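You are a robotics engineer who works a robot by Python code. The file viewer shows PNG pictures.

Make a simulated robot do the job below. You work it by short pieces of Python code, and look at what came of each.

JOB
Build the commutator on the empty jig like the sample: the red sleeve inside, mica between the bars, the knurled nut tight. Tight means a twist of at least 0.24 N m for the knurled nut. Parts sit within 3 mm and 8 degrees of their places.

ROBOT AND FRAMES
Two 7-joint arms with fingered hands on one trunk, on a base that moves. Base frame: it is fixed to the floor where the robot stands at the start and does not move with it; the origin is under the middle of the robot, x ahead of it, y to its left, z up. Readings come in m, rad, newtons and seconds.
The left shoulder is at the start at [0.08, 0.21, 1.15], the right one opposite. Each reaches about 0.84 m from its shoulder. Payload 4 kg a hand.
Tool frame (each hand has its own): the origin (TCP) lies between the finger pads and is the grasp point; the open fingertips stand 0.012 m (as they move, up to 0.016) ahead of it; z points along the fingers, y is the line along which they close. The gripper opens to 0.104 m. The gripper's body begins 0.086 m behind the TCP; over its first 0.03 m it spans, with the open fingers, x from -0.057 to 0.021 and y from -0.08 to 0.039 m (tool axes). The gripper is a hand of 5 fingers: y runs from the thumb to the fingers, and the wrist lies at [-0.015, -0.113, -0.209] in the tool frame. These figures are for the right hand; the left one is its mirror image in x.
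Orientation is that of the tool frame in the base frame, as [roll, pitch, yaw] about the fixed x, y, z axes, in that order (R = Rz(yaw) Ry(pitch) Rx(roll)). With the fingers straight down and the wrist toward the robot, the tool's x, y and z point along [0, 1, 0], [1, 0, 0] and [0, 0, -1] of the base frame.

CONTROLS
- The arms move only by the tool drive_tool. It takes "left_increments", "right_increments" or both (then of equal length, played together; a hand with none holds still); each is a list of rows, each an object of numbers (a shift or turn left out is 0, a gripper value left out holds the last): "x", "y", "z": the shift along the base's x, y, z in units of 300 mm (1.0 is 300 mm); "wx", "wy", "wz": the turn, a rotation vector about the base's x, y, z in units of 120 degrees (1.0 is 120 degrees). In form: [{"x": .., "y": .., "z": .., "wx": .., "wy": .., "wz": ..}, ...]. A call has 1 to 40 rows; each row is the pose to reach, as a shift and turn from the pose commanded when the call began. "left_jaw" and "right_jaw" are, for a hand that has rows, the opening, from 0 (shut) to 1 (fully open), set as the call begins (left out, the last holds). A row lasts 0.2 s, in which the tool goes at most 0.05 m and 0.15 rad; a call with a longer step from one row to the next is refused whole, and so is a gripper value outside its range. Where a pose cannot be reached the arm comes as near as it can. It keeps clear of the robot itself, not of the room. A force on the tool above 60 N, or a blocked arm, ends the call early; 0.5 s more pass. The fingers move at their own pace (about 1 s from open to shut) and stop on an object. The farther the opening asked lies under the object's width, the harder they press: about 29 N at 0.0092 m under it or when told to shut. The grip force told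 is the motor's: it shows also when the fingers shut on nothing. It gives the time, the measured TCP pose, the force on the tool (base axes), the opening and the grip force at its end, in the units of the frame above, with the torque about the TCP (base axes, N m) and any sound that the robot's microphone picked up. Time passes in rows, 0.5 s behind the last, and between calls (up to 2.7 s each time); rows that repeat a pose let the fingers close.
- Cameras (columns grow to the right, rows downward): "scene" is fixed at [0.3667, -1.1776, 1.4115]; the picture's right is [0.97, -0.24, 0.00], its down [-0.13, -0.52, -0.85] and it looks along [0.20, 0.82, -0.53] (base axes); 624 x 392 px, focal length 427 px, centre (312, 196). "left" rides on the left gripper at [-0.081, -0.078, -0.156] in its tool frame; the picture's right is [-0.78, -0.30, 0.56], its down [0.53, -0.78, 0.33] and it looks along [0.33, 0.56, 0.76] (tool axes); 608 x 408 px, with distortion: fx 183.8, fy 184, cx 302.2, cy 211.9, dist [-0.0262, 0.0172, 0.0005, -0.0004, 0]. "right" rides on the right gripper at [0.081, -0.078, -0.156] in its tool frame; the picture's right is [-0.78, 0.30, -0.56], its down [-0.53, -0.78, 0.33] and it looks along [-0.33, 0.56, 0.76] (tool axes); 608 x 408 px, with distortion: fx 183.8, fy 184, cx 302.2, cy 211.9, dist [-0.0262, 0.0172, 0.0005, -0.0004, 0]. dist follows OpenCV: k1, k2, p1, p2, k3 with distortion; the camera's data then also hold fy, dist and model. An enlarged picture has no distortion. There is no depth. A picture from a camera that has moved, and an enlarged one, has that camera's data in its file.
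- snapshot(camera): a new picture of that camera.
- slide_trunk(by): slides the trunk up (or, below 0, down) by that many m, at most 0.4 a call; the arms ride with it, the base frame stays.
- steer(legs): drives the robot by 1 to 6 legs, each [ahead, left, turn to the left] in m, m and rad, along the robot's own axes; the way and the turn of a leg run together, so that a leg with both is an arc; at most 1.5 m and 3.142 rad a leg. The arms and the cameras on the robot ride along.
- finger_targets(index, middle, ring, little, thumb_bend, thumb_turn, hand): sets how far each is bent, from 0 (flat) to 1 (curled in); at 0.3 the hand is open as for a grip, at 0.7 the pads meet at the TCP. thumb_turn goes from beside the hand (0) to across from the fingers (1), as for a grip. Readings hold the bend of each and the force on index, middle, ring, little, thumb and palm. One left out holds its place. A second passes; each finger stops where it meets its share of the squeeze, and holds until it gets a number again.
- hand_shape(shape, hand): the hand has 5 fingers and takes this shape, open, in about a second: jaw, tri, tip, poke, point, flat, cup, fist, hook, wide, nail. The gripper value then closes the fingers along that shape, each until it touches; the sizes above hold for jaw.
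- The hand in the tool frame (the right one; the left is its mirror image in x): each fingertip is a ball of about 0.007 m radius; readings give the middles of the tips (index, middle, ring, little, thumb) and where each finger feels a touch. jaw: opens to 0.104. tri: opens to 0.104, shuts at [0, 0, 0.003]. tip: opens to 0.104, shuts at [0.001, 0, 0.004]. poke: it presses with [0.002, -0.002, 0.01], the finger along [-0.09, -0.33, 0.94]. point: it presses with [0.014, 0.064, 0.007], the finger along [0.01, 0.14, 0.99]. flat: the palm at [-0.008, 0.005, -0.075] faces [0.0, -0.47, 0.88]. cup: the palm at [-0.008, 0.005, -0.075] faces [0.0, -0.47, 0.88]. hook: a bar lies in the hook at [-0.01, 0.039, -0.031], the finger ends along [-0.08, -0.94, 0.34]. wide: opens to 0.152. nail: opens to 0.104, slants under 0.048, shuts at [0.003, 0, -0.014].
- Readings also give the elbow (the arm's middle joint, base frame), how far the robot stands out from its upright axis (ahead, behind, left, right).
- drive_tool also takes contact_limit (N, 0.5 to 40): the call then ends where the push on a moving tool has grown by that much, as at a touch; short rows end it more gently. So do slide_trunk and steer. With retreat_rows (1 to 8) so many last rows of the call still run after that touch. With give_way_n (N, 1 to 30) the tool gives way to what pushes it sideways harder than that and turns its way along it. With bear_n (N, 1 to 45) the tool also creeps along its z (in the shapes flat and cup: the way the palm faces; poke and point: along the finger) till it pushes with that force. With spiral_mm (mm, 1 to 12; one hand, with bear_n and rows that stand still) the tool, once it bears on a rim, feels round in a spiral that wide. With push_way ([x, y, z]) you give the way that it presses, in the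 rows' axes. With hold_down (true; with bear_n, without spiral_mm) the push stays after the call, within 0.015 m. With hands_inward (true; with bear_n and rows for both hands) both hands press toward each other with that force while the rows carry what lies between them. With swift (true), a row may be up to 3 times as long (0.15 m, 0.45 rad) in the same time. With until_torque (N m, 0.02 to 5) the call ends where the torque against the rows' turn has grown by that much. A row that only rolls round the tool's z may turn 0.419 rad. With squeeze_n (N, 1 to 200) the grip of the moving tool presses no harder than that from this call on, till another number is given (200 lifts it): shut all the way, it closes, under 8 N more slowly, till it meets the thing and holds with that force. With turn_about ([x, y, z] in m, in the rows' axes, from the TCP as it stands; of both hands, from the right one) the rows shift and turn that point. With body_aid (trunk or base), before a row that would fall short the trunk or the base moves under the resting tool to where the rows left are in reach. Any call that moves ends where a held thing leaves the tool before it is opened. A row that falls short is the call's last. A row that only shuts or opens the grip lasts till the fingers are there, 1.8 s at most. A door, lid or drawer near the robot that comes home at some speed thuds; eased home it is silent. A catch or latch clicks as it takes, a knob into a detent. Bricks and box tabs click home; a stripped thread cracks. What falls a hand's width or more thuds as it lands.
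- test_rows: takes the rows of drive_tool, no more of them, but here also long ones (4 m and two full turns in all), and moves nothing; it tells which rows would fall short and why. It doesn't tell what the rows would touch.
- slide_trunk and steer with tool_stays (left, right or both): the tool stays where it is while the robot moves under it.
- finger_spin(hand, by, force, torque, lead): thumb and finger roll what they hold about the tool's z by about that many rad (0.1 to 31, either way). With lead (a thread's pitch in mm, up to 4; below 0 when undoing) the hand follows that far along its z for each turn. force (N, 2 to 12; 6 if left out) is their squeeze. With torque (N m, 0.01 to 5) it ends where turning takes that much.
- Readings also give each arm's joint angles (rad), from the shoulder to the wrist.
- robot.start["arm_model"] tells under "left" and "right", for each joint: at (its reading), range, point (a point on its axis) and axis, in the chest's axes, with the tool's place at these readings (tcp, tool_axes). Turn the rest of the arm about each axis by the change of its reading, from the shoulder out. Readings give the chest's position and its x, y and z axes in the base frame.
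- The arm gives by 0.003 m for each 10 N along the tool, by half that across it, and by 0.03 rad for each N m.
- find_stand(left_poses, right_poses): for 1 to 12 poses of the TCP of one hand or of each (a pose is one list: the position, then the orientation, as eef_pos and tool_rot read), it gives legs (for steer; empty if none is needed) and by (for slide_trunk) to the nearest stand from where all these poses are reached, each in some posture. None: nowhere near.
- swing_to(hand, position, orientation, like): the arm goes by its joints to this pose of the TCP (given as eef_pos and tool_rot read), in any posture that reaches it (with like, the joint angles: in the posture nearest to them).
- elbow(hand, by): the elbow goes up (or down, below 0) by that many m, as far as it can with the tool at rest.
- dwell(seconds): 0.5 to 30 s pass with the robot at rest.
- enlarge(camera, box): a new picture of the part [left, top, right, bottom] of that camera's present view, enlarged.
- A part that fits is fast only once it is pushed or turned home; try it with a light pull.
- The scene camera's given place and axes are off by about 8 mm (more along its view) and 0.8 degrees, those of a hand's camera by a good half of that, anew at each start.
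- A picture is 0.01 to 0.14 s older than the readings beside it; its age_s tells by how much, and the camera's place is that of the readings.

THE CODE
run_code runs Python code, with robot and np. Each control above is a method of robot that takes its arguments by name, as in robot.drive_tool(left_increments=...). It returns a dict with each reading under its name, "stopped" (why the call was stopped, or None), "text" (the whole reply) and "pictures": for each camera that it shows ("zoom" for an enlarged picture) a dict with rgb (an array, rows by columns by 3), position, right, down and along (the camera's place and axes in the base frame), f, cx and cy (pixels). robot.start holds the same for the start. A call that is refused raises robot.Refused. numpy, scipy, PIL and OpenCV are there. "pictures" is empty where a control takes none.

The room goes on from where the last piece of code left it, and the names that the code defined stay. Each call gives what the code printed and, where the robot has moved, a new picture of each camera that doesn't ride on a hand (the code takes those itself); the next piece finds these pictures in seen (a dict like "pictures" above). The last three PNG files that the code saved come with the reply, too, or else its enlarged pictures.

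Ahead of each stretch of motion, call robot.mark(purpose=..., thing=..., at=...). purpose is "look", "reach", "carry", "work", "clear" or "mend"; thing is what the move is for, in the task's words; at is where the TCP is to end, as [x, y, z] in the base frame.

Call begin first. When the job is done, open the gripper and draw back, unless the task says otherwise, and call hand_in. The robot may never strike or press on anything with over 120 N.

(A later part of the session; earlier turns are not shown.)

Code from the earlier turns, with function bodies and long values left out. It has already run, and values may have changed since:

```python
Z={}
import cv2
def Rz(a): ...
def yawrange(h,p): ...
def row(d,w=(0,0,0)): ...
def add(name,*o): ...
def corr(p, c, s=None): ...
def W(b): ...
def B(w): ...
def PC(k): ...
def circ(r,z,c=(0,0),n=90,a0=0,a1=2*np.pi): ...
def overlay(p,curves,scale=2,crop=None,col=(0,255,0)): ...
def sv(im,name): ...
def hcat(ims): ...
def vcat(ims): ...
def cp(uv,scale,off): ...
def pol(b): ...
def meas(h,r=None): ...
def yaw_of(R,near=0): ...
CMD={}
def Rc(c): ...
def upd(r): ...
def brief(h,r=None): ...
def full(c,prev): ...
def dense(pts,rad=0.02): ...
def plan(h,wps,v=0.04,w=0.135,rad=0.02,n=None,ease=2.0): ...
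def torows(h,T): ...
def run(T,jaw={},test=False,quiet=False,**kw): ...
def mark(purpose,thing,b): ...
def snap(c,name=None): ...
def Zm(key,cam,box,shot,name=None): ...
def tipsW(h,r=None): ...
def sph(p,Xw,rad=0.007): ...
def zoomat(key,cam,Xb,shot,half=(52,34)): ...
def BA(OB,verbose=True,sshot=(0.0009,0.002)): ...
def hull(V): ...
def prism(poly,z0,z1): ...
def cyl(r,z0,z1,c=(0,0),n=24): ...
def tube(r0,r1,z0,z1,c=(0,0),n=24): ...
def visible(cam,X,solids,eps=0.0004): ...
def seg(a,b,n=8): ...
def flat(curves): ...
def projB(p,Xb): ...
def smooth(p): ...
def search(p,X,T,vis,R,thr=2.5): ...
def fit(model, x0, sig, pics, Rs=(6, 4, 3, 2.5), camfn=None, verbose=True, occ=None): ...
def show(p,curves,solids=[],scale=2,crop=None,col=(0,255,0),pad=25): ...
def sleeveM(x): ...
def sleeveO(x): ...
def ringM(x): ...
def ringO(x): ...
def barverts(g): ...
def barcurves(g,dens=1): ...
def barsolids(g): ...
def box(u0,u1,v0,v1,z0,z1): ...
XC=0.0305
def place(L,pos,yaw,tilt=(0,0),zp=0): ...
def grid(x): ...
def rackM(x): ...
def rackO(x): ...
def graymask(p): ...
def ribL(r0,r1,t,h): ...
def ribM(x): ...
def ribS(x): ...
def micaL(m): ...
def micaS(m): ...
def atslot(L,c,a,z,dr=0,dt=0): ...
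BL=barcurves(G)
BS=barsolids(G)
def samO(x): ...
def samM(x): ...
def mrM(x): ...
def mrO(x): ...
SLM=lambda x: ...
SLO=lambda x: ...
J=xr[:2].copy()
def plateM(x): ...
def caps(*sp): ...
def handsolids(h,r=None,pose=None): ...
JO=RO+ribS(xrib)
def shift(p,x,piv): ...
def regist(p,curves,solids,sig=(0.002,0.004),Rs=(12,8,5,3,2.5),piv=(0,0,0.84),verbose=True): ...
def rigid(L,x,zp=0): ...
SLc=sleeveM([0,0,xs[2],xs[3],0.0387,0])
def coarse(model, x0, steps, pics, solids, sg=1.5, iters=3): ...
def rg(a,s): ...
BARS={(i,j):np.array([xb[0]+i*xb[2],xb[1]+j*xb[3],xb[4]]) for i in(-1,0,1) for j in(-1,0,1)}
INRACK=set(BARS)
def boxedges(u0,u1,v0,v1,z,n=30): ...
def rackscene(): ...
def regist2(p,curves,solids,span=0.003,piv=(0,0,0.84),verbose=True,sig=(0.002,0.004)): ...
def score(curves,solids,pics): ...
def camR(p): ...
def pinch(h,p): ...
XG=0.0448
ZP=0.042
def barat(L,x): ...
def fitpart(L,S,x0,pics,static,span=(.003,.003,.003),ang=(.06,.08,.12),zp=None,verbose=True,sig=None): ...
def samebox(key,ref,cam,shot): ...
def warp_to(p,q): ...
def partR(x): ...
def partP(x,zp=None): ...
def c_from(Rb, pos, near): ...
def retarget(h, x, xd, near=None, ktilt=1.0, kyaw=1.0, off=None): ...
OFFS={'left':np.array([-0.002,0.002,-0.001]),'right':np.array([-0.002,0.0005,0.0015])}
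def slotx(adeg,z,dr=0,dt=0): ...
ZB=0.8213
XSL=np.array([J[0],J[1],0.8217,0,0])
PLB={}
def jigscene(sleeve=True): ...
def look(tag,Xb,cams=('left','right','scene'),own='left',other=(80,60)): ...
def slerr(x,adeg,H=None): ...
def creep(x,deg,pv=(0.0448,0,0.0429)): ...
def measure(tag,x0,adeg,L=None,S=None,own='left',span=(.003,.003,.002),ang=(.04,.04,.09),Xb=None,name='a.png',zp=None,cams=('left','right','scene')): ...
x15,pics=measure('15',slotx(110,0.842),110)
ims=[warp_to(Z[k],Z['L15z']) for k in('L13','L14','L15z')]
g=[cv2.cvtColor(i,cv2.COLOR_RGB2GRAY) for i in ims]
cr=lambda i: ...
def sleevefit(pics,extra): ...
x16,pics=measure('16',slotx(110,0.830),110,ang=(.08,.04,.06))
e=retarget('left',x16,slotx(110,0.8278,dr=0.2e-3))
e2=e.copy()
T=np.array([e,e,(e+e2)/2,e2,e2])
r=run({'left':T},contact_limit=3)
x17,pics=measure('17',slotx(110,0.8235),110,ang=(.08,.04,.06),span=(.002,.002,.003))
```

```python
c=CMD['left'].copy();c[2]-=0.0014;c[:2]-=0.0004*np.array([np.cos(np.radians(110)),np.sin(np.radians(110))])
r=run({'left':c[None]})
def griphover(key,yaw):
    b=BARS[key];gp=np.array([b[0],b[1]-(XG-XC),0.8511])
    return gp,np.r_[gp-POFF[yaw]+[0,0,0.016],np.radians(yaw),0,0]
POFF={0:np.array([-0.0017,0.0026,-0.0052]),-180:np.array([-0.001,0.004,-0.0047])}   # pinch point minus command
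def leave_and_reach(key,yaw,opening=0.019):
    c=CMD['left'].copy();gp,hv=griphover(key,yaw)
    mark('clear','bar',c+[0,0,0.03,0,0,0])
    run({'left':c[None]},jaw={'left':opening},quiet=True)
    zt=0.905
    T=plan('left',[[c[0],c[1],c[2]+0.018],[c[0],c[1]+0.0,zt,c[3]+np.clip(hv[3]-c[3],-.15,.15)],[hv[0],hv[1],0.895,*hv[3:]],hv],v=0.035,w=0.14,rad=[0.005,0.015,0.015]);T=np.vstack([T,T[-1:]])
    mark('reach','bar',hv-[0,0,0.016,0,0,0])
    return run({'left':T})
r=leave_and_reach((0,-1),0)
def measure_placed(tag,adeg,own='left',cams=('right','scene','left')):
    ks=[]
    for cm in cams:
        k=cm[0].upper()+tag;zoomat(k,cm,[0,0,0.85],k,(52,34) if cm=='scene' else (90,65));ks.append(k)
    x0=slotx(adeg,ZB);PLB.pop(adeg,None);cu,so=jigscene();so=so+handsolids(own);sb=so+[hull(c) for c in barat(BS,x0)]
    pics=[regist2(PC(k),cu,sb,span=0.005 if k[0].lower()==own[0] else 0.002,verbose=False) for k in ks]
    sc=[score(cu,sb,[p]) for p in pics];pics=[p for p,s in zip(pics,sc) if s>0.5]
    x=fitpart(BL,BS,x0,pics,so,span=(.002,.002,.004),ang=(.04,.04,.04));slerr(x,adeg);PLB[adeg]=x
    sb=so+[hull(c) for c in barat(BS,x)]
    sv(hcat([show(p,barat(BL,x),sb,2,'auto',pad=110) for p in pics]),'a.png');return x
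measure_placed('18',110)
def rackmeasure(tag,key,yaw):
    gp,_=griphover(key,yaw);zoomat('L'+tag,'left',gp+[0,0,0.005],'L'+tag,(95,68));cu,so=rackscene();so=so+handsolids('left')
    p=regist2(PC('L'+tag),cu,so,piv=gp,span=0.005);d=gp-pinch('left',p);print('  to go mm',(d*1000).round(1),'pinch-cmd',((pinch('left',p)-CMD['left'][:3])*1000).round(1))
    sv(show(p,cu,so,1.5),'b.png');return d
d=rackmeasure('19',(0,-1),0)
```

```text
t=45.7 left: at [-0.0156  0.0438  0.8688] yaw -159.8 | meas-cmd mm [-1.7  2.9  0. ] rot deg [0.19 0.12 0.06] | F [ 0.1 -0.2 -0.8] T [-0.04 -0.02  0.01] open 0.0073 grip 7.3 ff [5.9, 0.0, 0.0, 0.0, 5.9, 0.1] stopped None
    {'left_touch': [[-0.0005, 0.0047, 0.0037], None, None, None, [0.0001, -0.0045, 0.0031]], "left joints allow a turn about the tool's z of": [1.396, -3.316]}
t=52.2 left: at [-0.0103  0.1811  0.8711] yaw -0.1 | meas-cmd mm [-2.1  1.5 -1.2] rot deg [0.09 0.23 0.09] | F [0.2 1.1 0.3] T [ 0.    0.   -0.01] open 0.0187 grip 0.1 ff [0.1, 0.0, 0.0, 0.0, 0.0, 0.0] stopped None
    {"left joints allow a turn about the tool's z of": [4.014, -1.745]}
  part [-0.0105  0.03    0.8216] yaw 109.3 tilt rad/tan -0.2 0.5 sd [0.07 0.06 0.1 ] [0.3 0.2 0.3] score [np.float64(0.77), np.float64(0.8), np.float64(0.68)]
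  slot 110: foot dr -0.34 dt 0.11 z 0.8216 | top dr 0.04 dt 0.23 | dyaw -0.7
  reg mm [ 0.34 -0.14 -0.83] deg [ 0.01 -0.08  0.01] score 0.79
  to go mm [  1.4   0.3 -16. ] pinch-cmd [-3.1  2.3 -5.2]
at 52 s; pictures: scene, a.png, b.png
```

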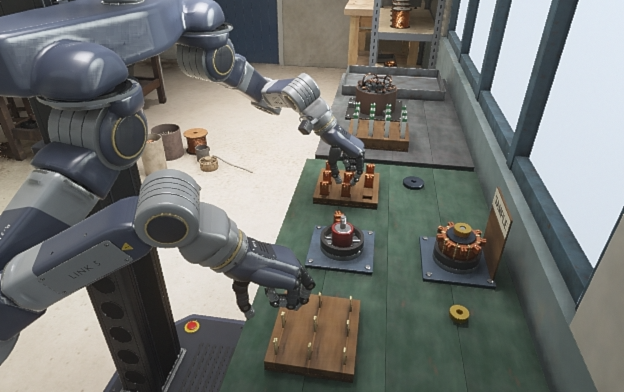

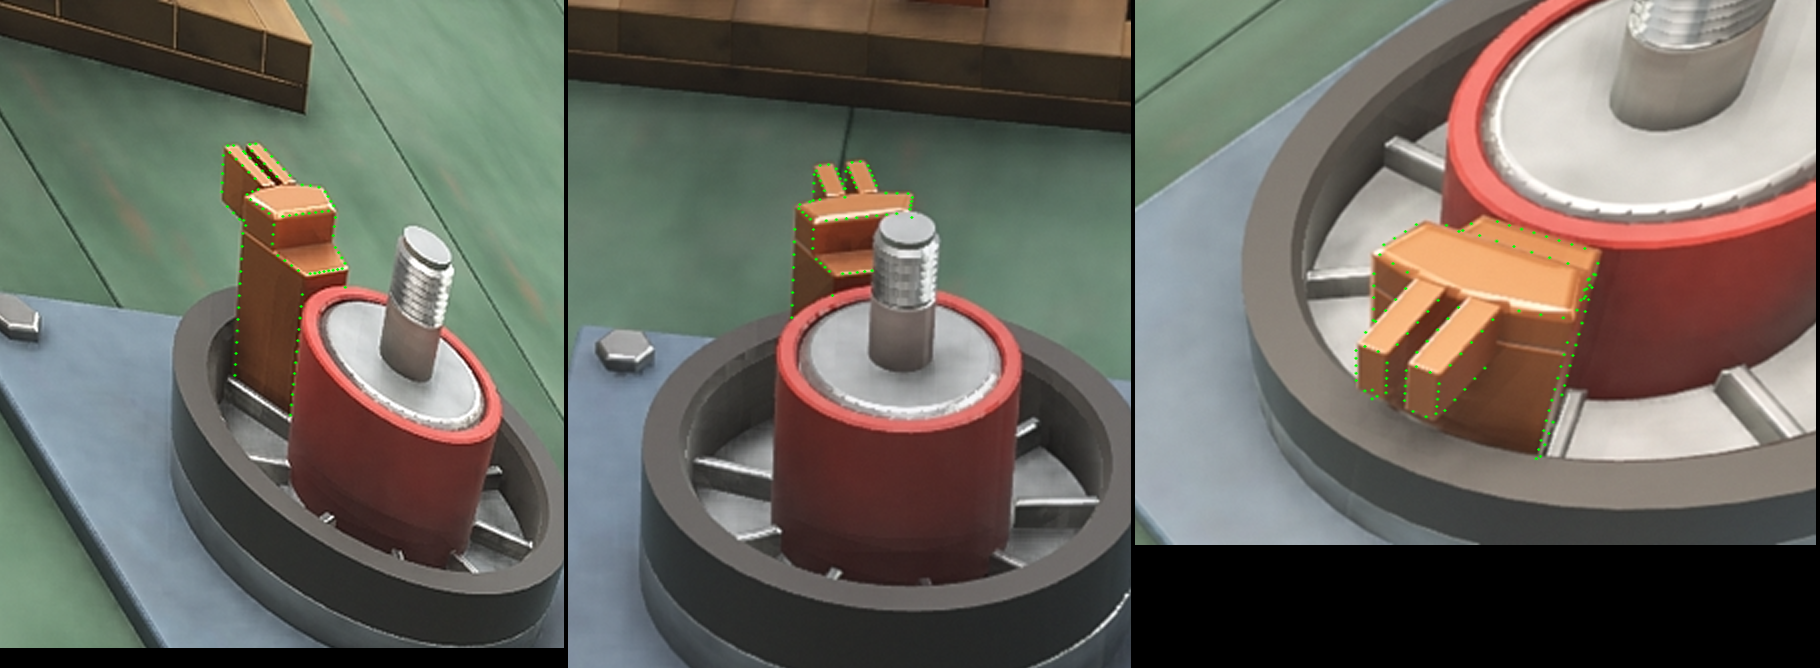

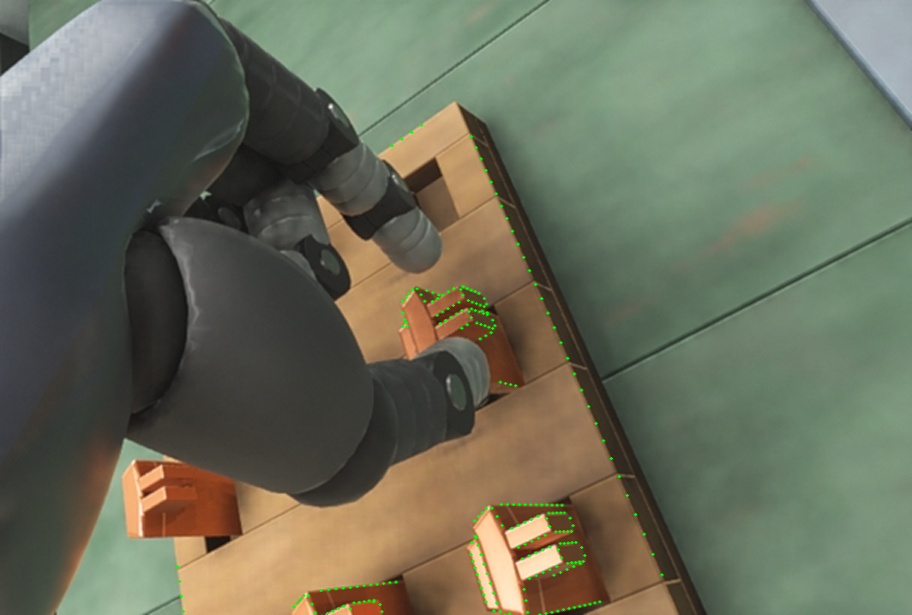

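```python
def pick(key,d):
    c=CMD['left'].copy()
    T=plan('left',[[c[0]+d[0],c[1]+d[1],c[2]-0.004],c[:3]+d+[0,0,0.0007]],v=0.009,rad=0.002)
    mark('reach','bar',T[-1]);run({'left':T},quiet=True)
    r=run({'left':CMD['left'][None]},jaw={'left':0.003},squeeze_n=7)
    print('  touch',r.get('left_touch'))
    return 0.006<r['left_opening']<0.0095 and r['left_finger forces'][0]>4
def afterpick(tag,key):
    INRACK.discard(key);b=BARS[key];gp=np.array([b[0],b[1]-(XG-XC),0.8511])
    zoomat('L'+tag,'left',gp,'L'+tag,(85,62));zoomat('S'+tag,'scene',gp,'S')
    cu,so=rackscene();so=so+handsolids('left');x0=np.r_[b,-np.pi/2,0,0];sb=so+[hull(c) for c in barat(BS,x0)]
    pics=[regist2(PC(k+tag),cu+barat(BL,x0),sb,piv=gp,span=0.005 if k=='L' else 0.002,verbose=False) for k in 'LS']
    pp=pinch('left',pics[0]);pb=(pp-partP(x0))@partR(x0)+[XC,0,ZP];print('  pinch in bar',(pb*1000).round(1),'score',round(score(cu,sb,pics[:1]),2))
    OFFS['left']=pp+[0,0,0.0035]-CMD['left'][:3]
    return x0,pb
RATE=0.85
def carry(x0,pb,adeg,zfoot=0.8745,ztrav=0.880,near=None,via=None):
    c=CMD['left'].copy();dur=4.0
    for _ in range(2):
        e=retarget('left',creep(x0,RATE*dur,pb),slotx(adeg,zfoot,dr=0.0008),near=near)
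        zt=e[2]+ztrav-zfoot;z1=c[2]+0.066
        wp=[[c[0],c[1],c[2]+0.015],[c[0],c[1],min(z1,zt),c[3]+np.clip((e[3]-c[3])*0.3,-.3,.3)]]+([[*via,zt,c[3]+(e[3]-c[3])*.8,*e[4:]]] if via is not None else [])+[[e[0],e[1],zt,*e[3:]],e]
        T=plan('left',wp,v=0.03,w=0.145,rad=[0.005,0.012]+([0.03] if via is not None else [])+[min(0.012,zt-e[2])]);T=np.vstack([T,T[-1:]]);dur=len(T)*0.2
    mark('carry','bar',e-[0,0,zfoot-ZB,0,0,0])
    return run({'left':T})
ok=pick((0,-1),d);print(ok)
x0,pb=afterpick('20',(0,-1))
if ok:
    r=carry(x0,pb,150)
    xh,pics=measure('21',slotx(150,0.8745),150,span=(.004,.004,.003),ang=(.08,.04,.09))
```

```text
t=54.6 left: at [-0.0077  0.1809  0.8564] yaw -0.1 | meas-cmd mm [-1.   0.9 -0.6] rot deg [0.09 0.23 0.14] | F [-0.1 -0.8 -0.2] T [-0.01 -0.01  0.  ] open 0.0073 grip 6.4 ff [5.9, 0.1, 0.0, 0.0, 5.9, 0.1] stopped None
    {'left_mean force': [-0.02, -0.2, 0.08], 'left_touch': [[-0.0009, 0.0033, 0.004], None, None, None, [0.0007, -0.0072, 0.0034]], 'right_mean force': [0.09, -0.15, 0.02], "left joints allow a turn about the tool's z of": [4.014, -0.698]}
  touch [[-0.0009, 0.0033, 0.004], None, None, None, [0.0007, -0.0072, 0.0034]]
True
  pinch in bar [45.1  0.9 43.7] score 0.78
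t=58.5 left: at [-0.0407  0.0255  0.922 ] yaw -120.0 | meas-cmd mm [-2.6  3.9 -2.2] rot deg [ 0.21 -0.02  0.01] | F [-0.6  0.8 -0.4] T [ 0.01  0.03 -0.02] open 0.0065 grip 7.8 ff [5.9, 0.0, 0.0, 0.1, 5.9, 0.0] stopped None
    {'left_touch': [[-0.0016, 0.0028, 0.0041], None, None, None, [0.0005, -0.0069, 0.0023]], "left joints allow a turn about the tool's z of": [2.269, -3.316]}
  reg [('L21', [-0.3, 3.4, 0.2], 0.76), ('R21', [0.6, -0.6, 0.1], 0.81), ('S21', [0.2, -0.3, 0.4], 0.77)]
  part [-0.0266  0.0191  0.8719] yaw 147.7 tilt rad/tan 0.8 -8.1 sd [0.08 0.16 0.13] [0.6 0.4 0.3] score [np.float64(0.47), np.float64(0.39), np.float64(0.52)]
  slot 150: foot dr 7.46 dt -1.65 z 0.8723 | top dr 1.51 dt -2.03 | dyaw -2.3
at 59 s; pictures: scene, a.png
```

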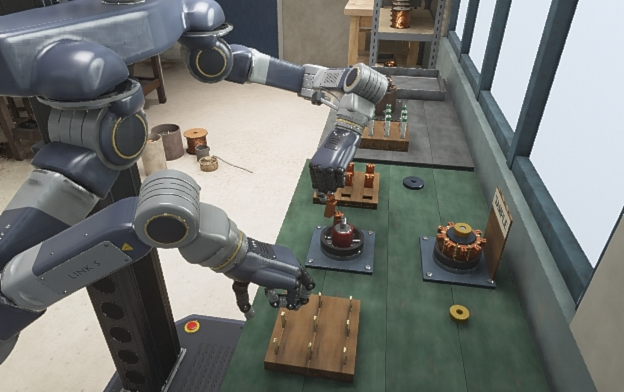

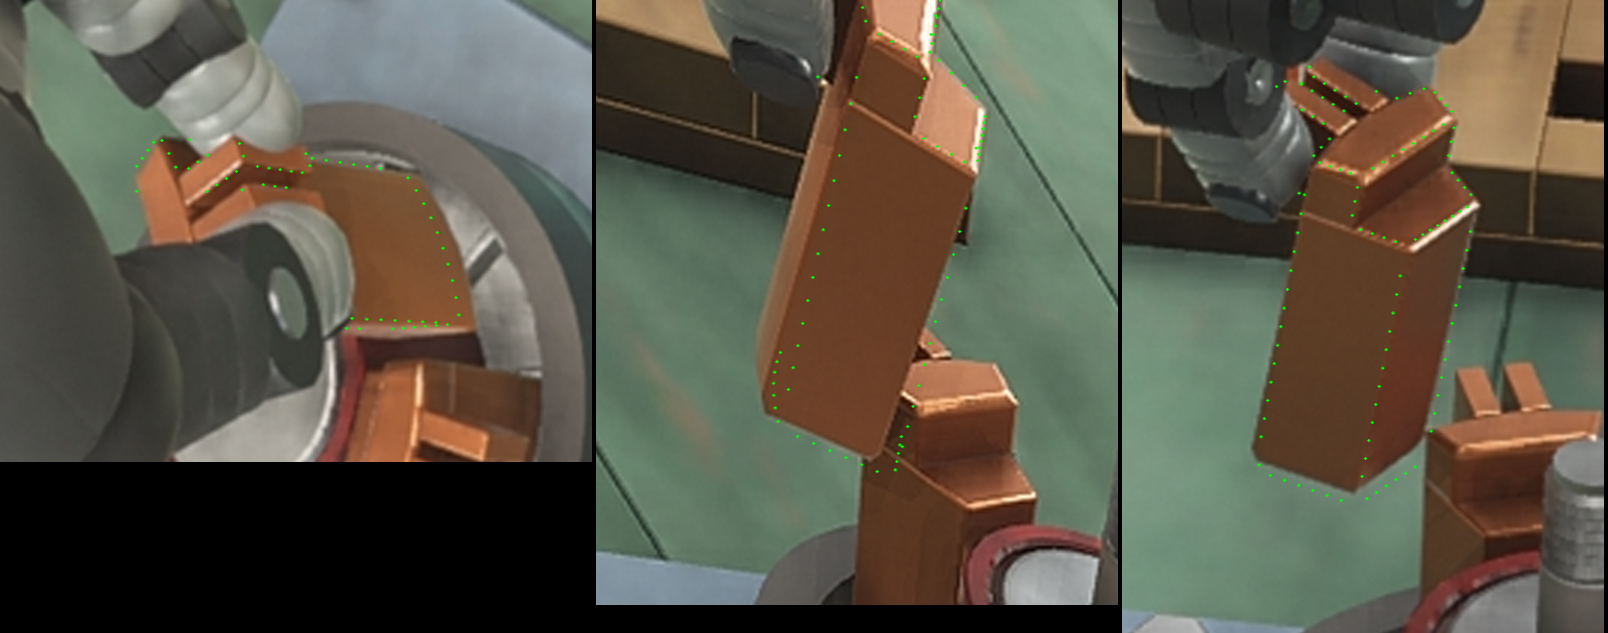

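```python
def refit(x0,pics,adeg,L=None,S=None,own='left',span=(.002,.002,.002),ang=(.08,.04,.09),name='a.png',zoom=3):
    L=L or BL;S=S or BS;cu,so=jigscene();so=so+handsolids(own)
    x=fitpart(L,S,x0,pics,so,span=span,ang=ang);slerr(x,adeg);sb=so+[hull(c) for c in barat(S,x)]
    if name:sv(hcat([show(p,barat(L,x),sb,zoom,'auto',pad=45) for p in pics]),name)
    return x
xh=refit(creep(xh,3,pb),pics,150)
print('pinch in bar',((pinch('left',pics[0])-partP(xh))@partR(xh)+[XC,0,ZP])*1000, np.degrees(CMD['left'][3:]))
```

```text
part [-0.0266  0.0198  0.8716] yaw 148.8 tilt rad/tan -1.5 -10.8 sd [0.08 0.15 0.1 ] [0.5 0.3 0.2] score [np.float64(0.85), np.float64(0.55), np.float64(0.66)]
  slot 150: foot dr 9.66 dt -3.86 z 0.8724 | top dr 1.84 dt -2.58 | dyaw -1.2
pinch in bar [45.7914  1.0577 44.8185] [-120.      0.      3.06]
at 59 s; pictures: a.png
```

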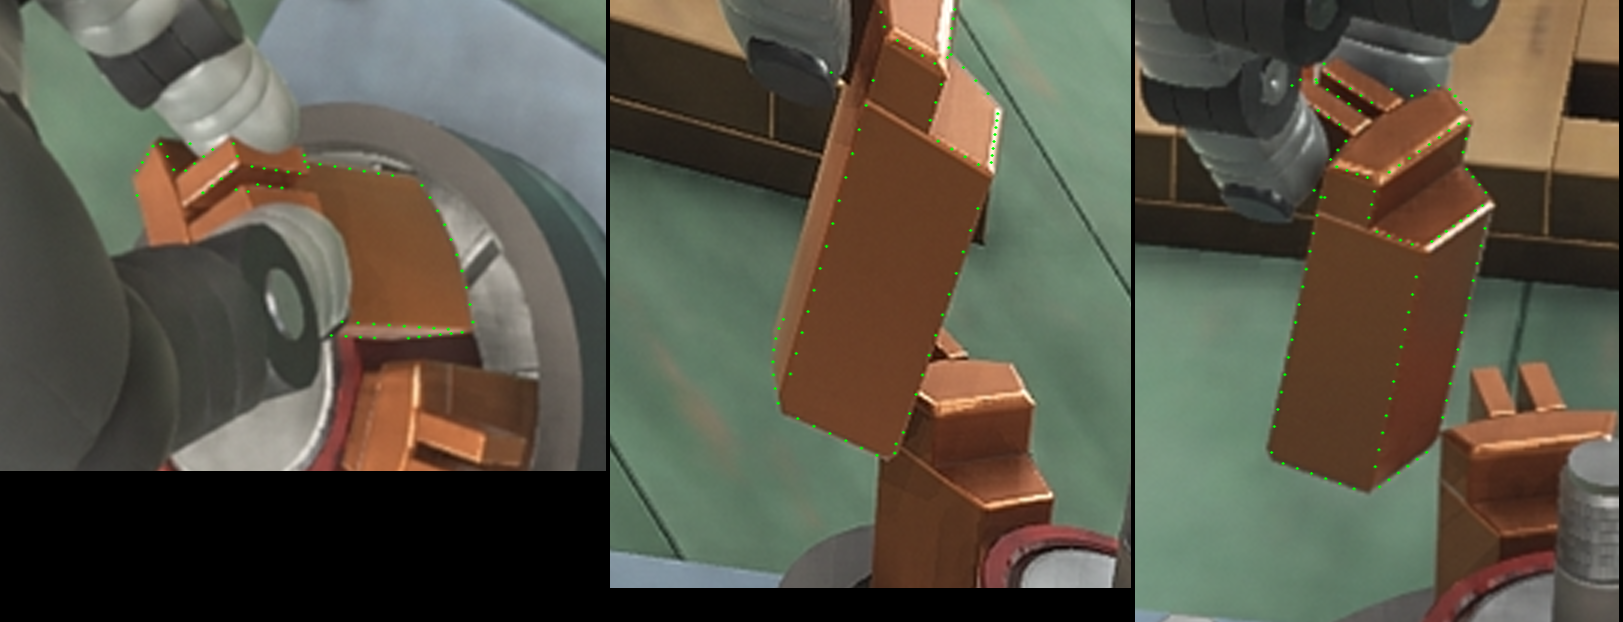

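```python
pb=(pinch('left',pics[0])-partP(xh))@partR(xh)+[XC,0,ZP]
OFFS['left']=pinch('left',pics[0])+[0,0,0.0035]-CMD['left'][:3];print(OFFS['left'])
xd=slotx(150,0.8425,dr=0.0002)
e=retarget('left',creep(xh,1.5,pb),xd);print(e,np.degrees(e[3:]))
c=CMD['left'].copy();m=c+(e-c)*0.45;m[2]=c[2]-0.003
T=plan('left',[m,e],v=0.008,w=0.06,rad=0.002);T=np.vstack([T,T[-1:]]);print(len(T))
r=run({'left':T},squeeze_n=9.5)
print(r['left_fingertips'],r.get('left_touch'))
xh,pics=measure('22',xd,150,ang=(.08,.04,.09))
pb=(pinch('left',pics[0])-partP(xh))@partR(xh)+[XC,0,ZP];print(pb*1000)
```

```text
[-0.0016  0.0046 -0.0014]
[-0.0393  0.0193  0.8922 -2.0735 -0.0312  0.2668] [-118.8019   -1.7878   15.289 ]
8
t=60.4 left: at [-0.0411  0.0207  0.8919] yaw -118.8 | meas-cmd mm [-1.8  1.4 -0.3] rot deg [0.25 0.01 0.02] | F [-0.2  0.1 -1.1] T [-0.01 -0.05 -0.03] open 0.0067 grip 9.3 ff [8.2, 0.0, 0.0, 0.0, 8.2, 0.0] stopped None
    {'left_touch': [[-0.0006, 0.0032, 0.0038], None, None, None, [-0.0001, -0.0077, 0.0026]], "left joints allow a turn about the tool's z of": [2.793, -2.443]}
[[-0.0006, 0.0073, 0.0039], [0.009, -0.0021, -0.0591], [0.0249, -0.0053, -0.0645], [0.0369, -0.005, -0.0702], [-0.0002, -0.0119, 0.0034]] [[-0.0006, 0.0032, 0.0038], None, None, None, [-0.0001, -0.0077, 0.0026]]
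  reg [('L22', [0.2, 3.3, -0.7], 0.78), ('R22', [0.6, -0.7, 0.1], 0.79), ('S22', [0.1, -0.8, 0.8], 0.77)]
  part [-0.0276  0.0159  0.8435] yaw 148.3 tilt rad/tan -0.5 -0.5 sd [0.08 0.14 0.11] [0.5 0.3 0.2] score [np.float64(0.77), np.float64(0.64), np.float64(0.66)]
  slot 150: foot dr 1.11 dt 0.90 z 0.8435 | top dr 0.75 dt 1.29 | dyaw -1.7
[45.4687  1.4969 44.4966]
at 60 s; pictures: scene, a.png
```

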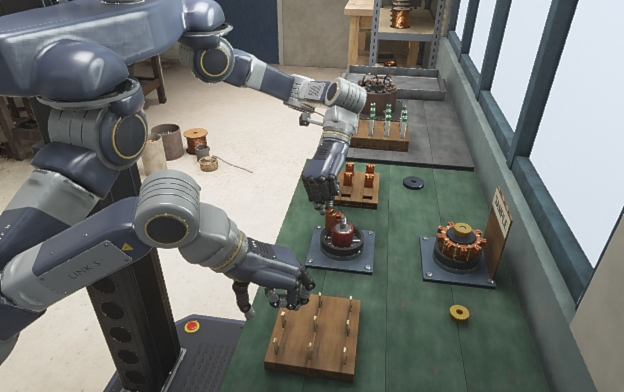

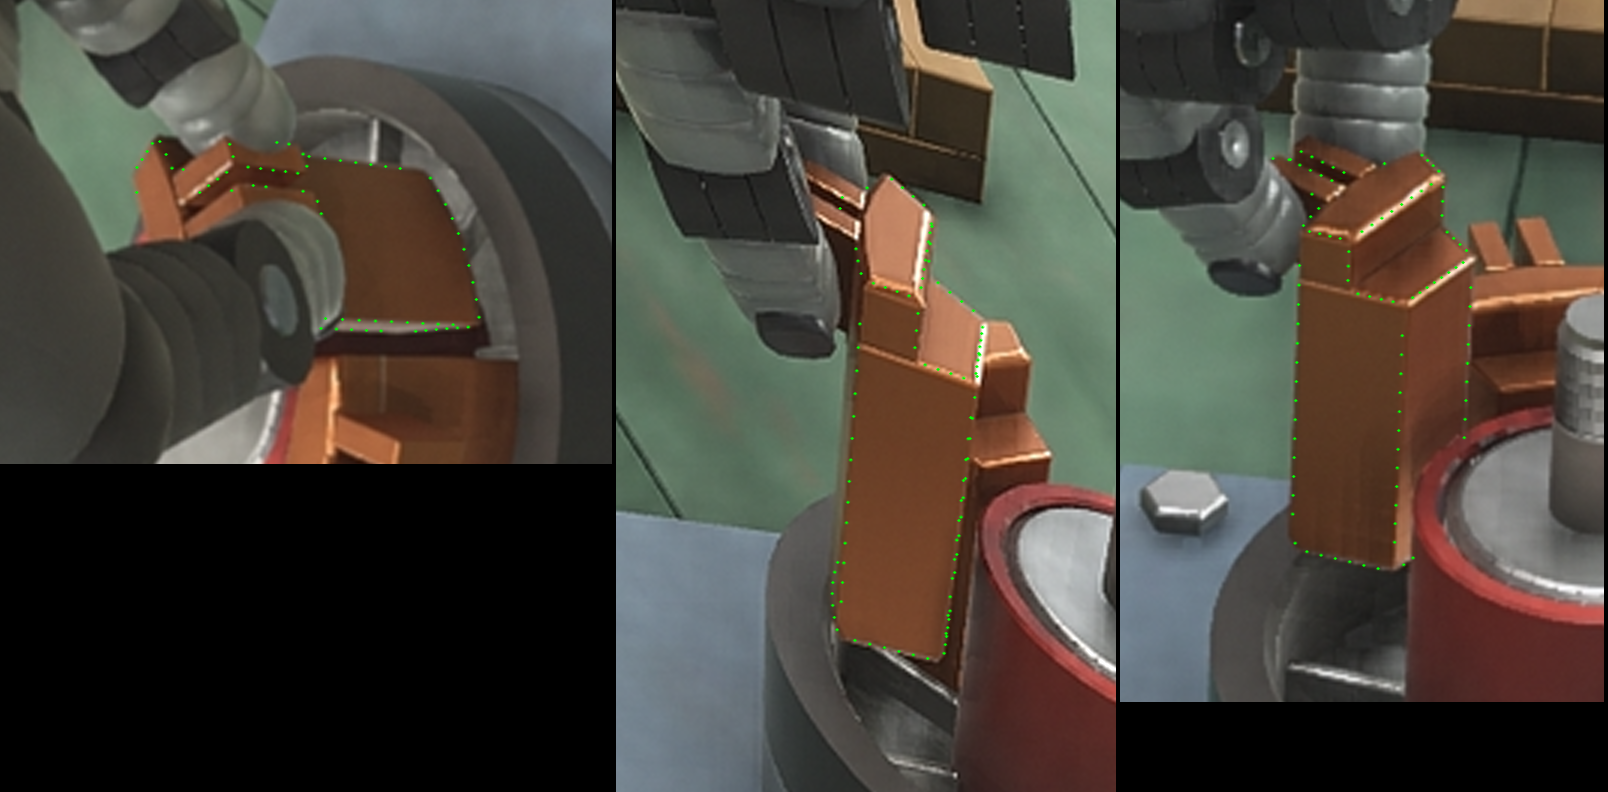

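```python
def stage(tag,xh,pb,adeg,z,cr=0.5,dr=0.0002,gain=1.0,n=4,**kw):
    xd=slotx(adeg,z,dr=dr);e=retarget('left',creep(xh,cr,pb),xd,ktilt=0.7);c=CMD['left'].copy()
    m=e.copy();m[2]=c[2]+(e[2]-c[2])*0.3
    T=plan('left',[m,e],v=0.008,w=0.06,rad=0.002);T=np.vstack([T,T[-1:]])
    r=run({'left':T},**kw)
    x,pics=measure(tag,xd,adeg,ang=(.06,.04,.06),span=(.002,.002,.003))
    return x,(pinch('left',pics[0])-partP(x))@partR(x)+[XC,0,ZP],pics
xh,pb,pics=stage('23',xh,pb,150,0.8285,contact_limit=3)
def good(x,adeg,tol=0.0011):
    f,t=slerr(x,adeg);return abs(f[1])<tol and abs((np.degrees(x[3])-adeg+180)%360-180)<4
if good(xh,150): xh,pb,pics=stage('24',xh,pb,150,ZB,cr=0,contact_limit=3)
```

```text
t=61.7 left: at [-0.0389  0.0217  0.8767] yaw -117.0 | meas-cmd mm [-0.7  2.1 -0.4] rot deg [ 0.3  -0.16 -0.11] | F [-0.3  0.2 -1.6] T [0.01 0.02 0.02] open 0.0067 grip 9.6 ff [8.2, 0.0, 0.1, 0.0, 8.1, 0.0] stopped None
    {'left_touch': [[-0.0008, 0.0027, 0.0044], None, None, None, [-0.0004, -0.007, 0.0028]], "left joints allow a turn about the tool's z of": [2.793, -4.363]}
  reg [('L23', [0.7, 3.7, -0.3], 0.79), ('R23', [0.6, -0.5, 0.1], 0.81), ('S23', [0.1, 0.0, 0.2], 0.78)]
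  part [-0.0253  0.0158  0.8282] yaw 149.0 tilt rad/tan -0.7 -0.7 sd [0.08 0.14 0.12] [0.5 0.3 0.2] score [np.float64(0.71), np.float64(0.64), np.float64(0.64)]
  slot 150: foot dr -0.79 dt -0.33 z 0.8282 | top dr -1.26 dt 0.18 | dyaw -1.0
  slot 150: foot dr -0.79 dt -0.33 z 0.8282 | top dr -1.26 dt 0.18 | dyaw -1.0
t=62.6 left: at [-0.0414  0.0212  0.8701] yaw -115.9 | meas-cmd mm [-1.9  1.1  0. ] rot deg [ 0.15 -0.18 -0.12] | F [ 0.2 -1.2 -0.5] T [-0.01 -0.    0.01] open 0.0067 grip 9.5 ff [8.2, 0.0, 0.0, 0.0, 8.3, 0.0] stopped None
    {'left_touch': [[-0.0007, 0.0032, 0.0046], None, None, None, [-0.0001, -0.007, 0.0034]], "left joints allow a turn about the tool's z of": [2.793, -4.363]}
  reg [('L24', [0.2, 3.6, -0.6], 0.78), ('R24', [0.7, -0.4, -0.0], 0.81), ('S24', [0.0, 0.3, -0.1], 0.77)]
  part [-0.0263  0.0162  0.8218] yaw 149.1 tilt rad/tan 0.7 1.5 sd [0.09 0.15 0.13] [0.5 0.5 0.3] score [np.float64(0.55), np.float64(0.68), np.float64(0.66)]
  slot 150: foot dr -1.36 dt 0.85 z 0.8218 | top dr -0.24 dt 0.35 | dyaw -0.9
at 63 s; pictures: scene, a.png
```

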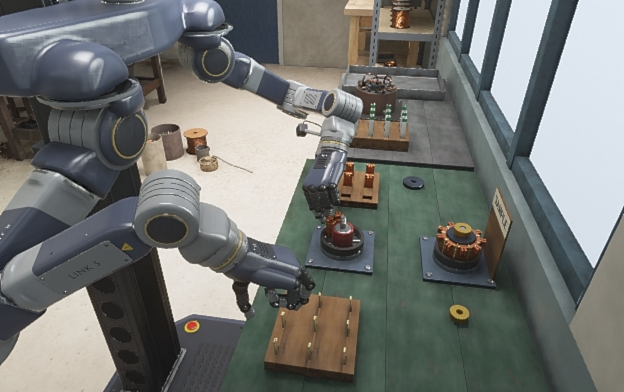

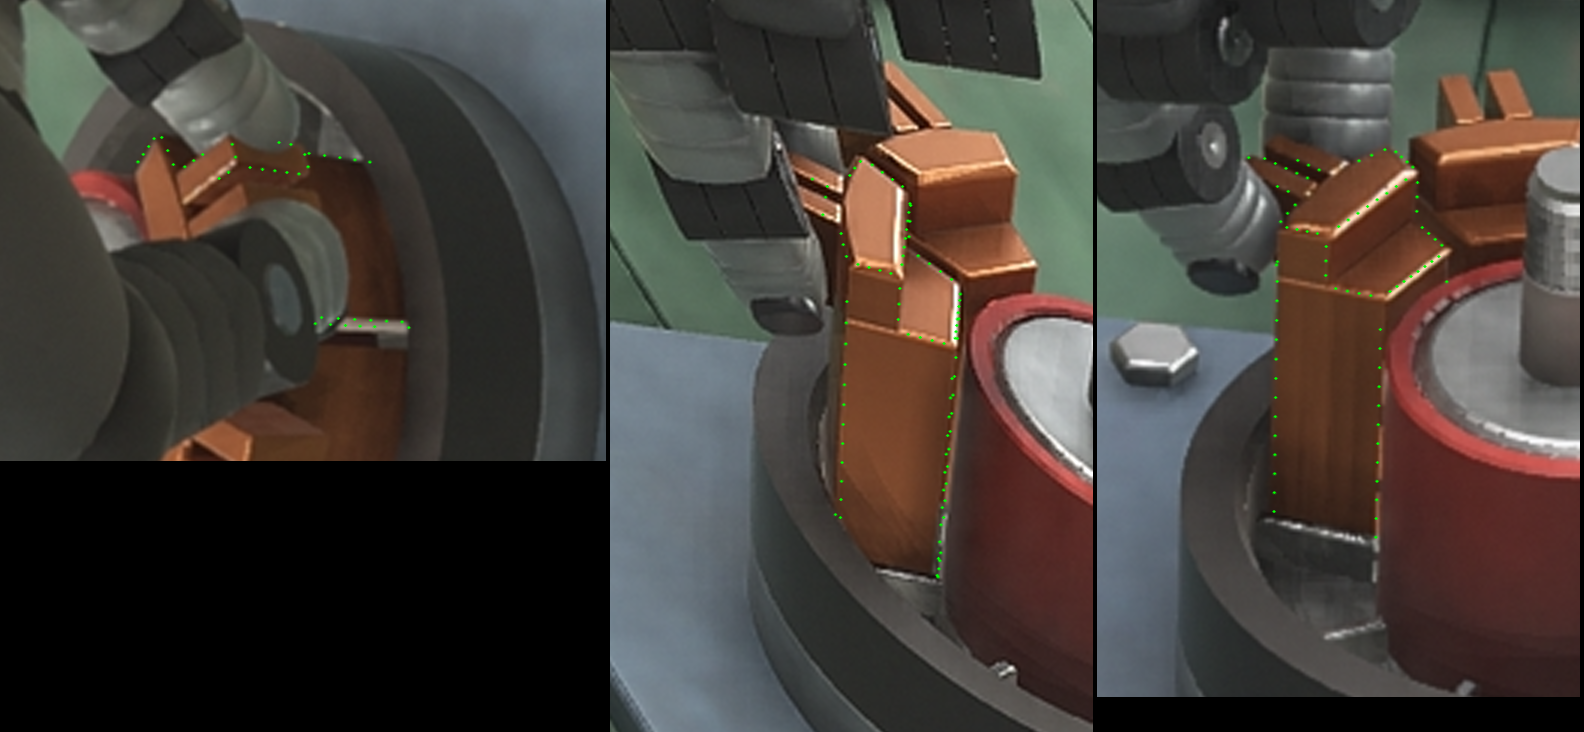

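```python
def nudge(adeg,dr,dt=0,dz=0,h='left'):
    c=CMD[h].copy();c[:3]+=Rz(np.radians(adeg))@np.array([dr,dt,dz]);return run({h:c[None]},quiet=True)
def leave_and_reach(key,yaw,opening=0.019,zt=0.905,via=None):
    c=CMD['left'].copy();gp,hv=griphover(key,yaw)
    mark('clear','bar',c+[0,0,0.03,0,0,0])
    up=c.copy();up[2]+=0.004
    run({'left':np.array([c,c,up])},jaw={'left':0.0145},quiet=True);c=CMD['left'].copy()
    T=plan('left',[[c[0],c[1],c[2]+0.016],[c[0],c[1],zt,c[3]+np.clip(hv[3]-c[3],-.15,.15)],[hv[0],hv[1],0.895,*hv[3:]],hv],v=0.035,w=0.145,rad=[0.005,0.012,0.015]);T=np.vstack([T,T[-1:]])
    mark('reach','bar',hv-[0,0,0.016,0,0,0])
    return run({'left':T},jaw={'left':opening})
nudge(150,0.0009)
XG=0.0442
r=leave_and_reach((1,0),0)
measure_placed('25',150)
d=rackmeasure('26',(1,0),0)
```

```text
t=68.4 left: at [0.0436 0.2355 0.8708] yaw 0.1 | meas-cmd mm [-3.2  0.3 -1.5] rot deg [ 0.15  0.23 -0.09] | F [ 0.  -0.5 -0.4] T [-0.    0.01  0.  ] open 0.0186 grip 0.1 ff [0.0, 0.1, 0.1, 0.0, 0.0, 0.1] stopped None
    {"left joints allow a turn about the tool's z of": [3.665, -0.873]}
  part [-0.0271  0.0162  0.8218] yaw 149.6 tilt rad/tan -0.8 1.0 sd [0.09 0.22 0.18] [0.6 0.6 0.3] score [np.float64(0.75), np.float64(0.75), np.float64(0.0)]
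  slot 150: foot dr -0.29 dt 0.14 z 0.8218 | top dr 0.48 dt 0.71 | dyaw -0.4
  reg mm [-0.54  0.32 -0.81] deg [ 0.02 -0.04  0.05] score 0.82
  to go mm [  1.4   1.5 -16.1] pinch-cmd [-3.1  1.1 -5.1]
at 68 s; pictures: scene, a.png, b.png
```

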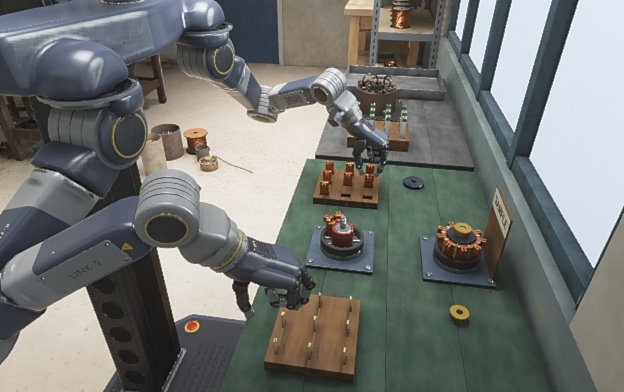

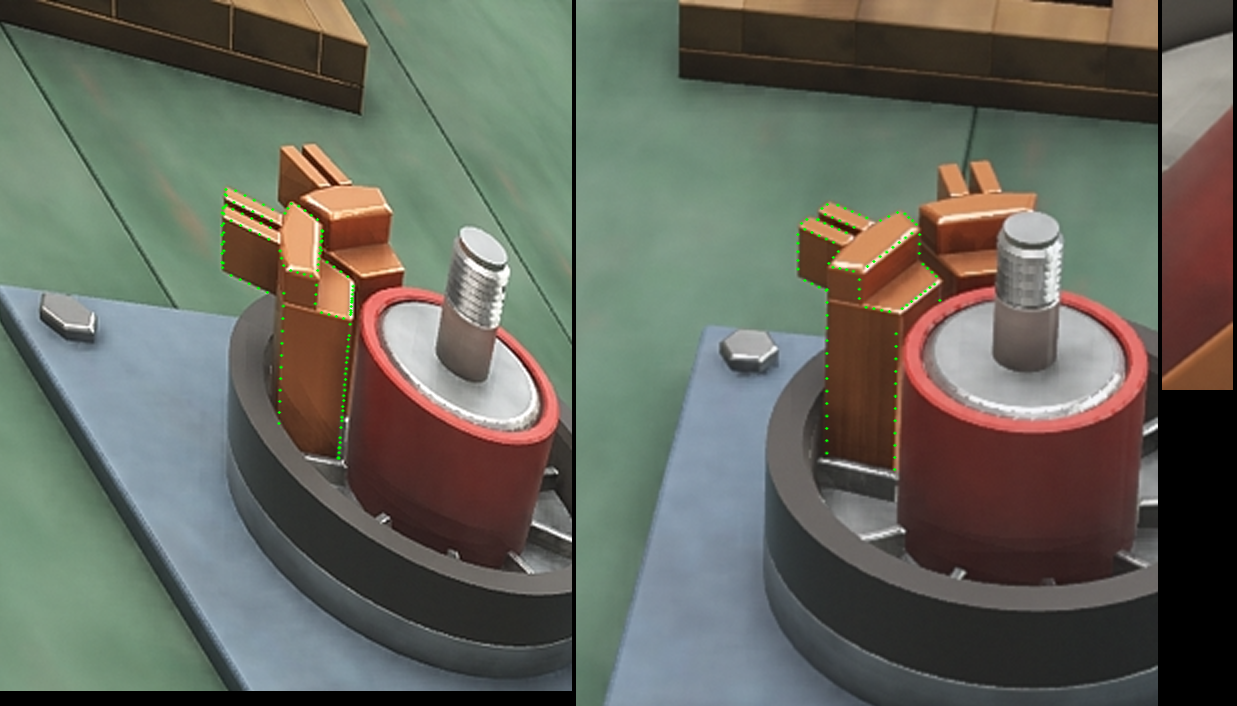

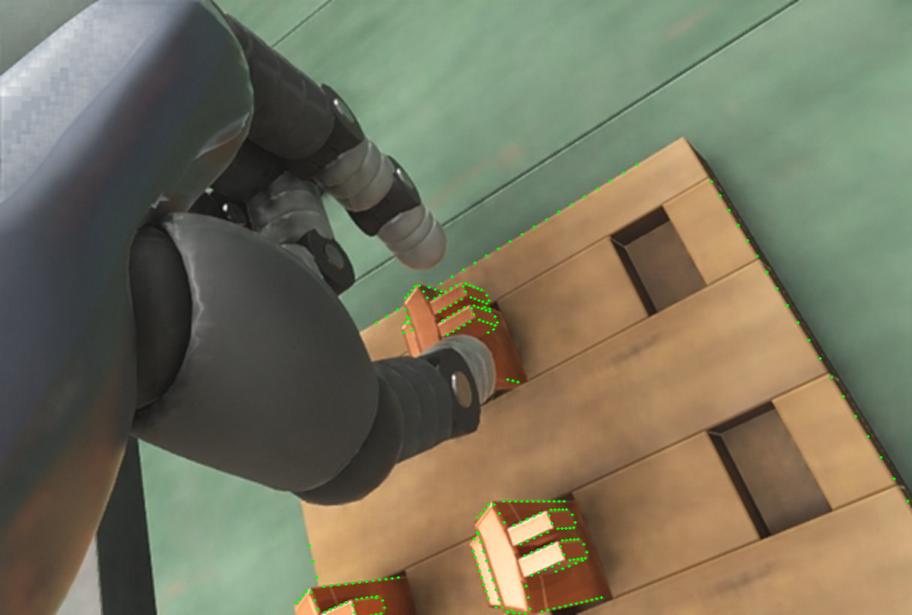

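```python
def pick(key,d):
    c=CMD['left'].copy();d=d*[0.6,0.8,1]
    T=plan('left',[[c[0]+d[0],c[1]+d[1],c[2]-0.004],c[:3]+d],v=0.009,rad=0.002)
    mark('reach','bar',T[-1]);run({'left':T},quiet=True)
    r=run({'left':CMD['left'][None]},jaw={'left':0.003},squeeze_n=7)
    return 0.006<r['left_opening']<0.0095 and r['left_finger forces'][0]>4
RATE=0.8;SQ=10.5
def carry(x0,pb,adeg,zfoot=0.8755,ztrav=0.882,near=None,via=None):
    c=CMD['left'].copy();dur=4.0
    for _ in range(2):
        e=retarget('left',creep(x0,RATE*dur,pb),slotx(adeg,zfoot,dr=0.0008),near=near)
        zt=e[2]+ztrav-zfoot;z1=c[2]+0.066
        wp=[[c[0],c[1],c[2]+0.018],[c[0],c[1],min(z1,zt),c[3]+np.clip((e[3]-c[3])*0.3,-.3,.3)]]+([[*via,zt,c[3]+(e[3]-c[3])*.8,*e[4:]]] if via is not None else [])+[[e[0],e[1],zt,*e[3:]],e]
        T=plan('left',wp,v=0.03,w=0.145,rad=[0.005,0.012]+([0.03] if via is not None else [])+[min(0.012,zt-e[2])]);T=np.vstack([T,T[-1:]]);dur=len(T)*0.2
    mark('carry','bar',e-[0,0,zfoot-ZB,0,0,0])
    return run({'left':T},squeeze_n=SQ)
def hovermeasure(tag,adeg,zfoot=0.8755):
    x,pics=measure(tag,creep(slotx(adeg,zfoot-0.001,dr=0.001),2),adeg,span=(.004,.004,.003),ang=(.08,.04,.12))
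    if min(score(barat(BL,x),jigscene()[1]+handsolids('left')+[hull(c) for c in barat(BS,x)],[p]) for p in pics)<0.55: x=refit(x,pics,adeg)
    pb=(pinch('left',pics[0])-partP(x))@partR(x)+[XC,0,ZP];OFFS['left']=pinch('left',pics[0])+[0,0,0.0035]-CMD['left'][:3]
    print('  pinch in bar',(pb*1000).round(1),'offs',(OFFS['left']*1000).round(1),'hand',np.degrees(CMD['left'][3:]).round(1));return x,pb,pics
ok=pick((1,0),d);print(ok)
x0,pb=afterpick('27',(1,0))
if ok:
    r=carry(x0,pb,190)
    xh,pb,pics=hovermeasure('28',190)
```

```text
t=71.2 left: at [0.0459 0.2372 0.8557] yaw -0.0 | meas-cmd mm [-1.9  0.8 -0.5] rot deg [0.15 0.4  0.03] | F [ 0.3 -0.1  0.1] T [ 0.   -0.01  0.  ] open 0.0069 grip 6.6 ff [5.7, 0.0, 0.1, 0.0, 5.6, 0.0] stopped None
    {'left_mean force': [0.16, 0.05, -0.01], 'left_touch': [[-0.0003, 0.0036, 0.0035], None, None, None, [-0.0015, -0.0061, 0.0031]], 'right_mean force': [-0.4, 0.17, 0.21], "left joints allow a turn about the tool's z of": [3.665, -0.873]}
True
  pinch in bar [44.  -0.9 43.9] score 0.78
t=75.2 left: at [-0.0424 -0.0076  0.9233] yaw -80.0 | meas-cmd mm [-1.6 -0.4 -1.1] rot deg [ 0.04  0.05 -0.04] | F [-0.2 -1.1 -1.4] T [-0.02  0.02 -0.02] open 0.0049 grip 6.8 ff [7.5, 0.1, 0.1, 0.0, 7.6, 0.0] stopped None
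    {'left_touch': [[-0.0016, 0.0042, 0.0033], None, None, None, [-0.0005, -0.0062, 0.0037]], "left joints allow a turn about the tool's z of": [2.967, -2.793]}
  reg [('L28', [0.8, 3.3, 0.6], 0.77), ('R28', [0.8, -0.4, -0.1], 0.81), ('S28', [0.1, 0.2, -0.0], 0.76)]
  part [-0.0301 -0.004   0.8724] yaw 188.7 tilt rad/tan -2.7 -8.0 sd [0.08 0.13 0.12] [0.4 0.3 0.2] score [np.float64(0.83), np.float64(0.8), np.float64(0.64)]
  slot 190: foot dr 5.99 dt -2.01 z 0.8729 | top dr 0.18 dt 0.08 | dyaw -1.3
  pinch in bar [44.2  0.5 44.7] offs [-2.3  0.4 -1.9] hand [-80.    0.    2.2]
at 75 s; pictures: scene, a.png
```

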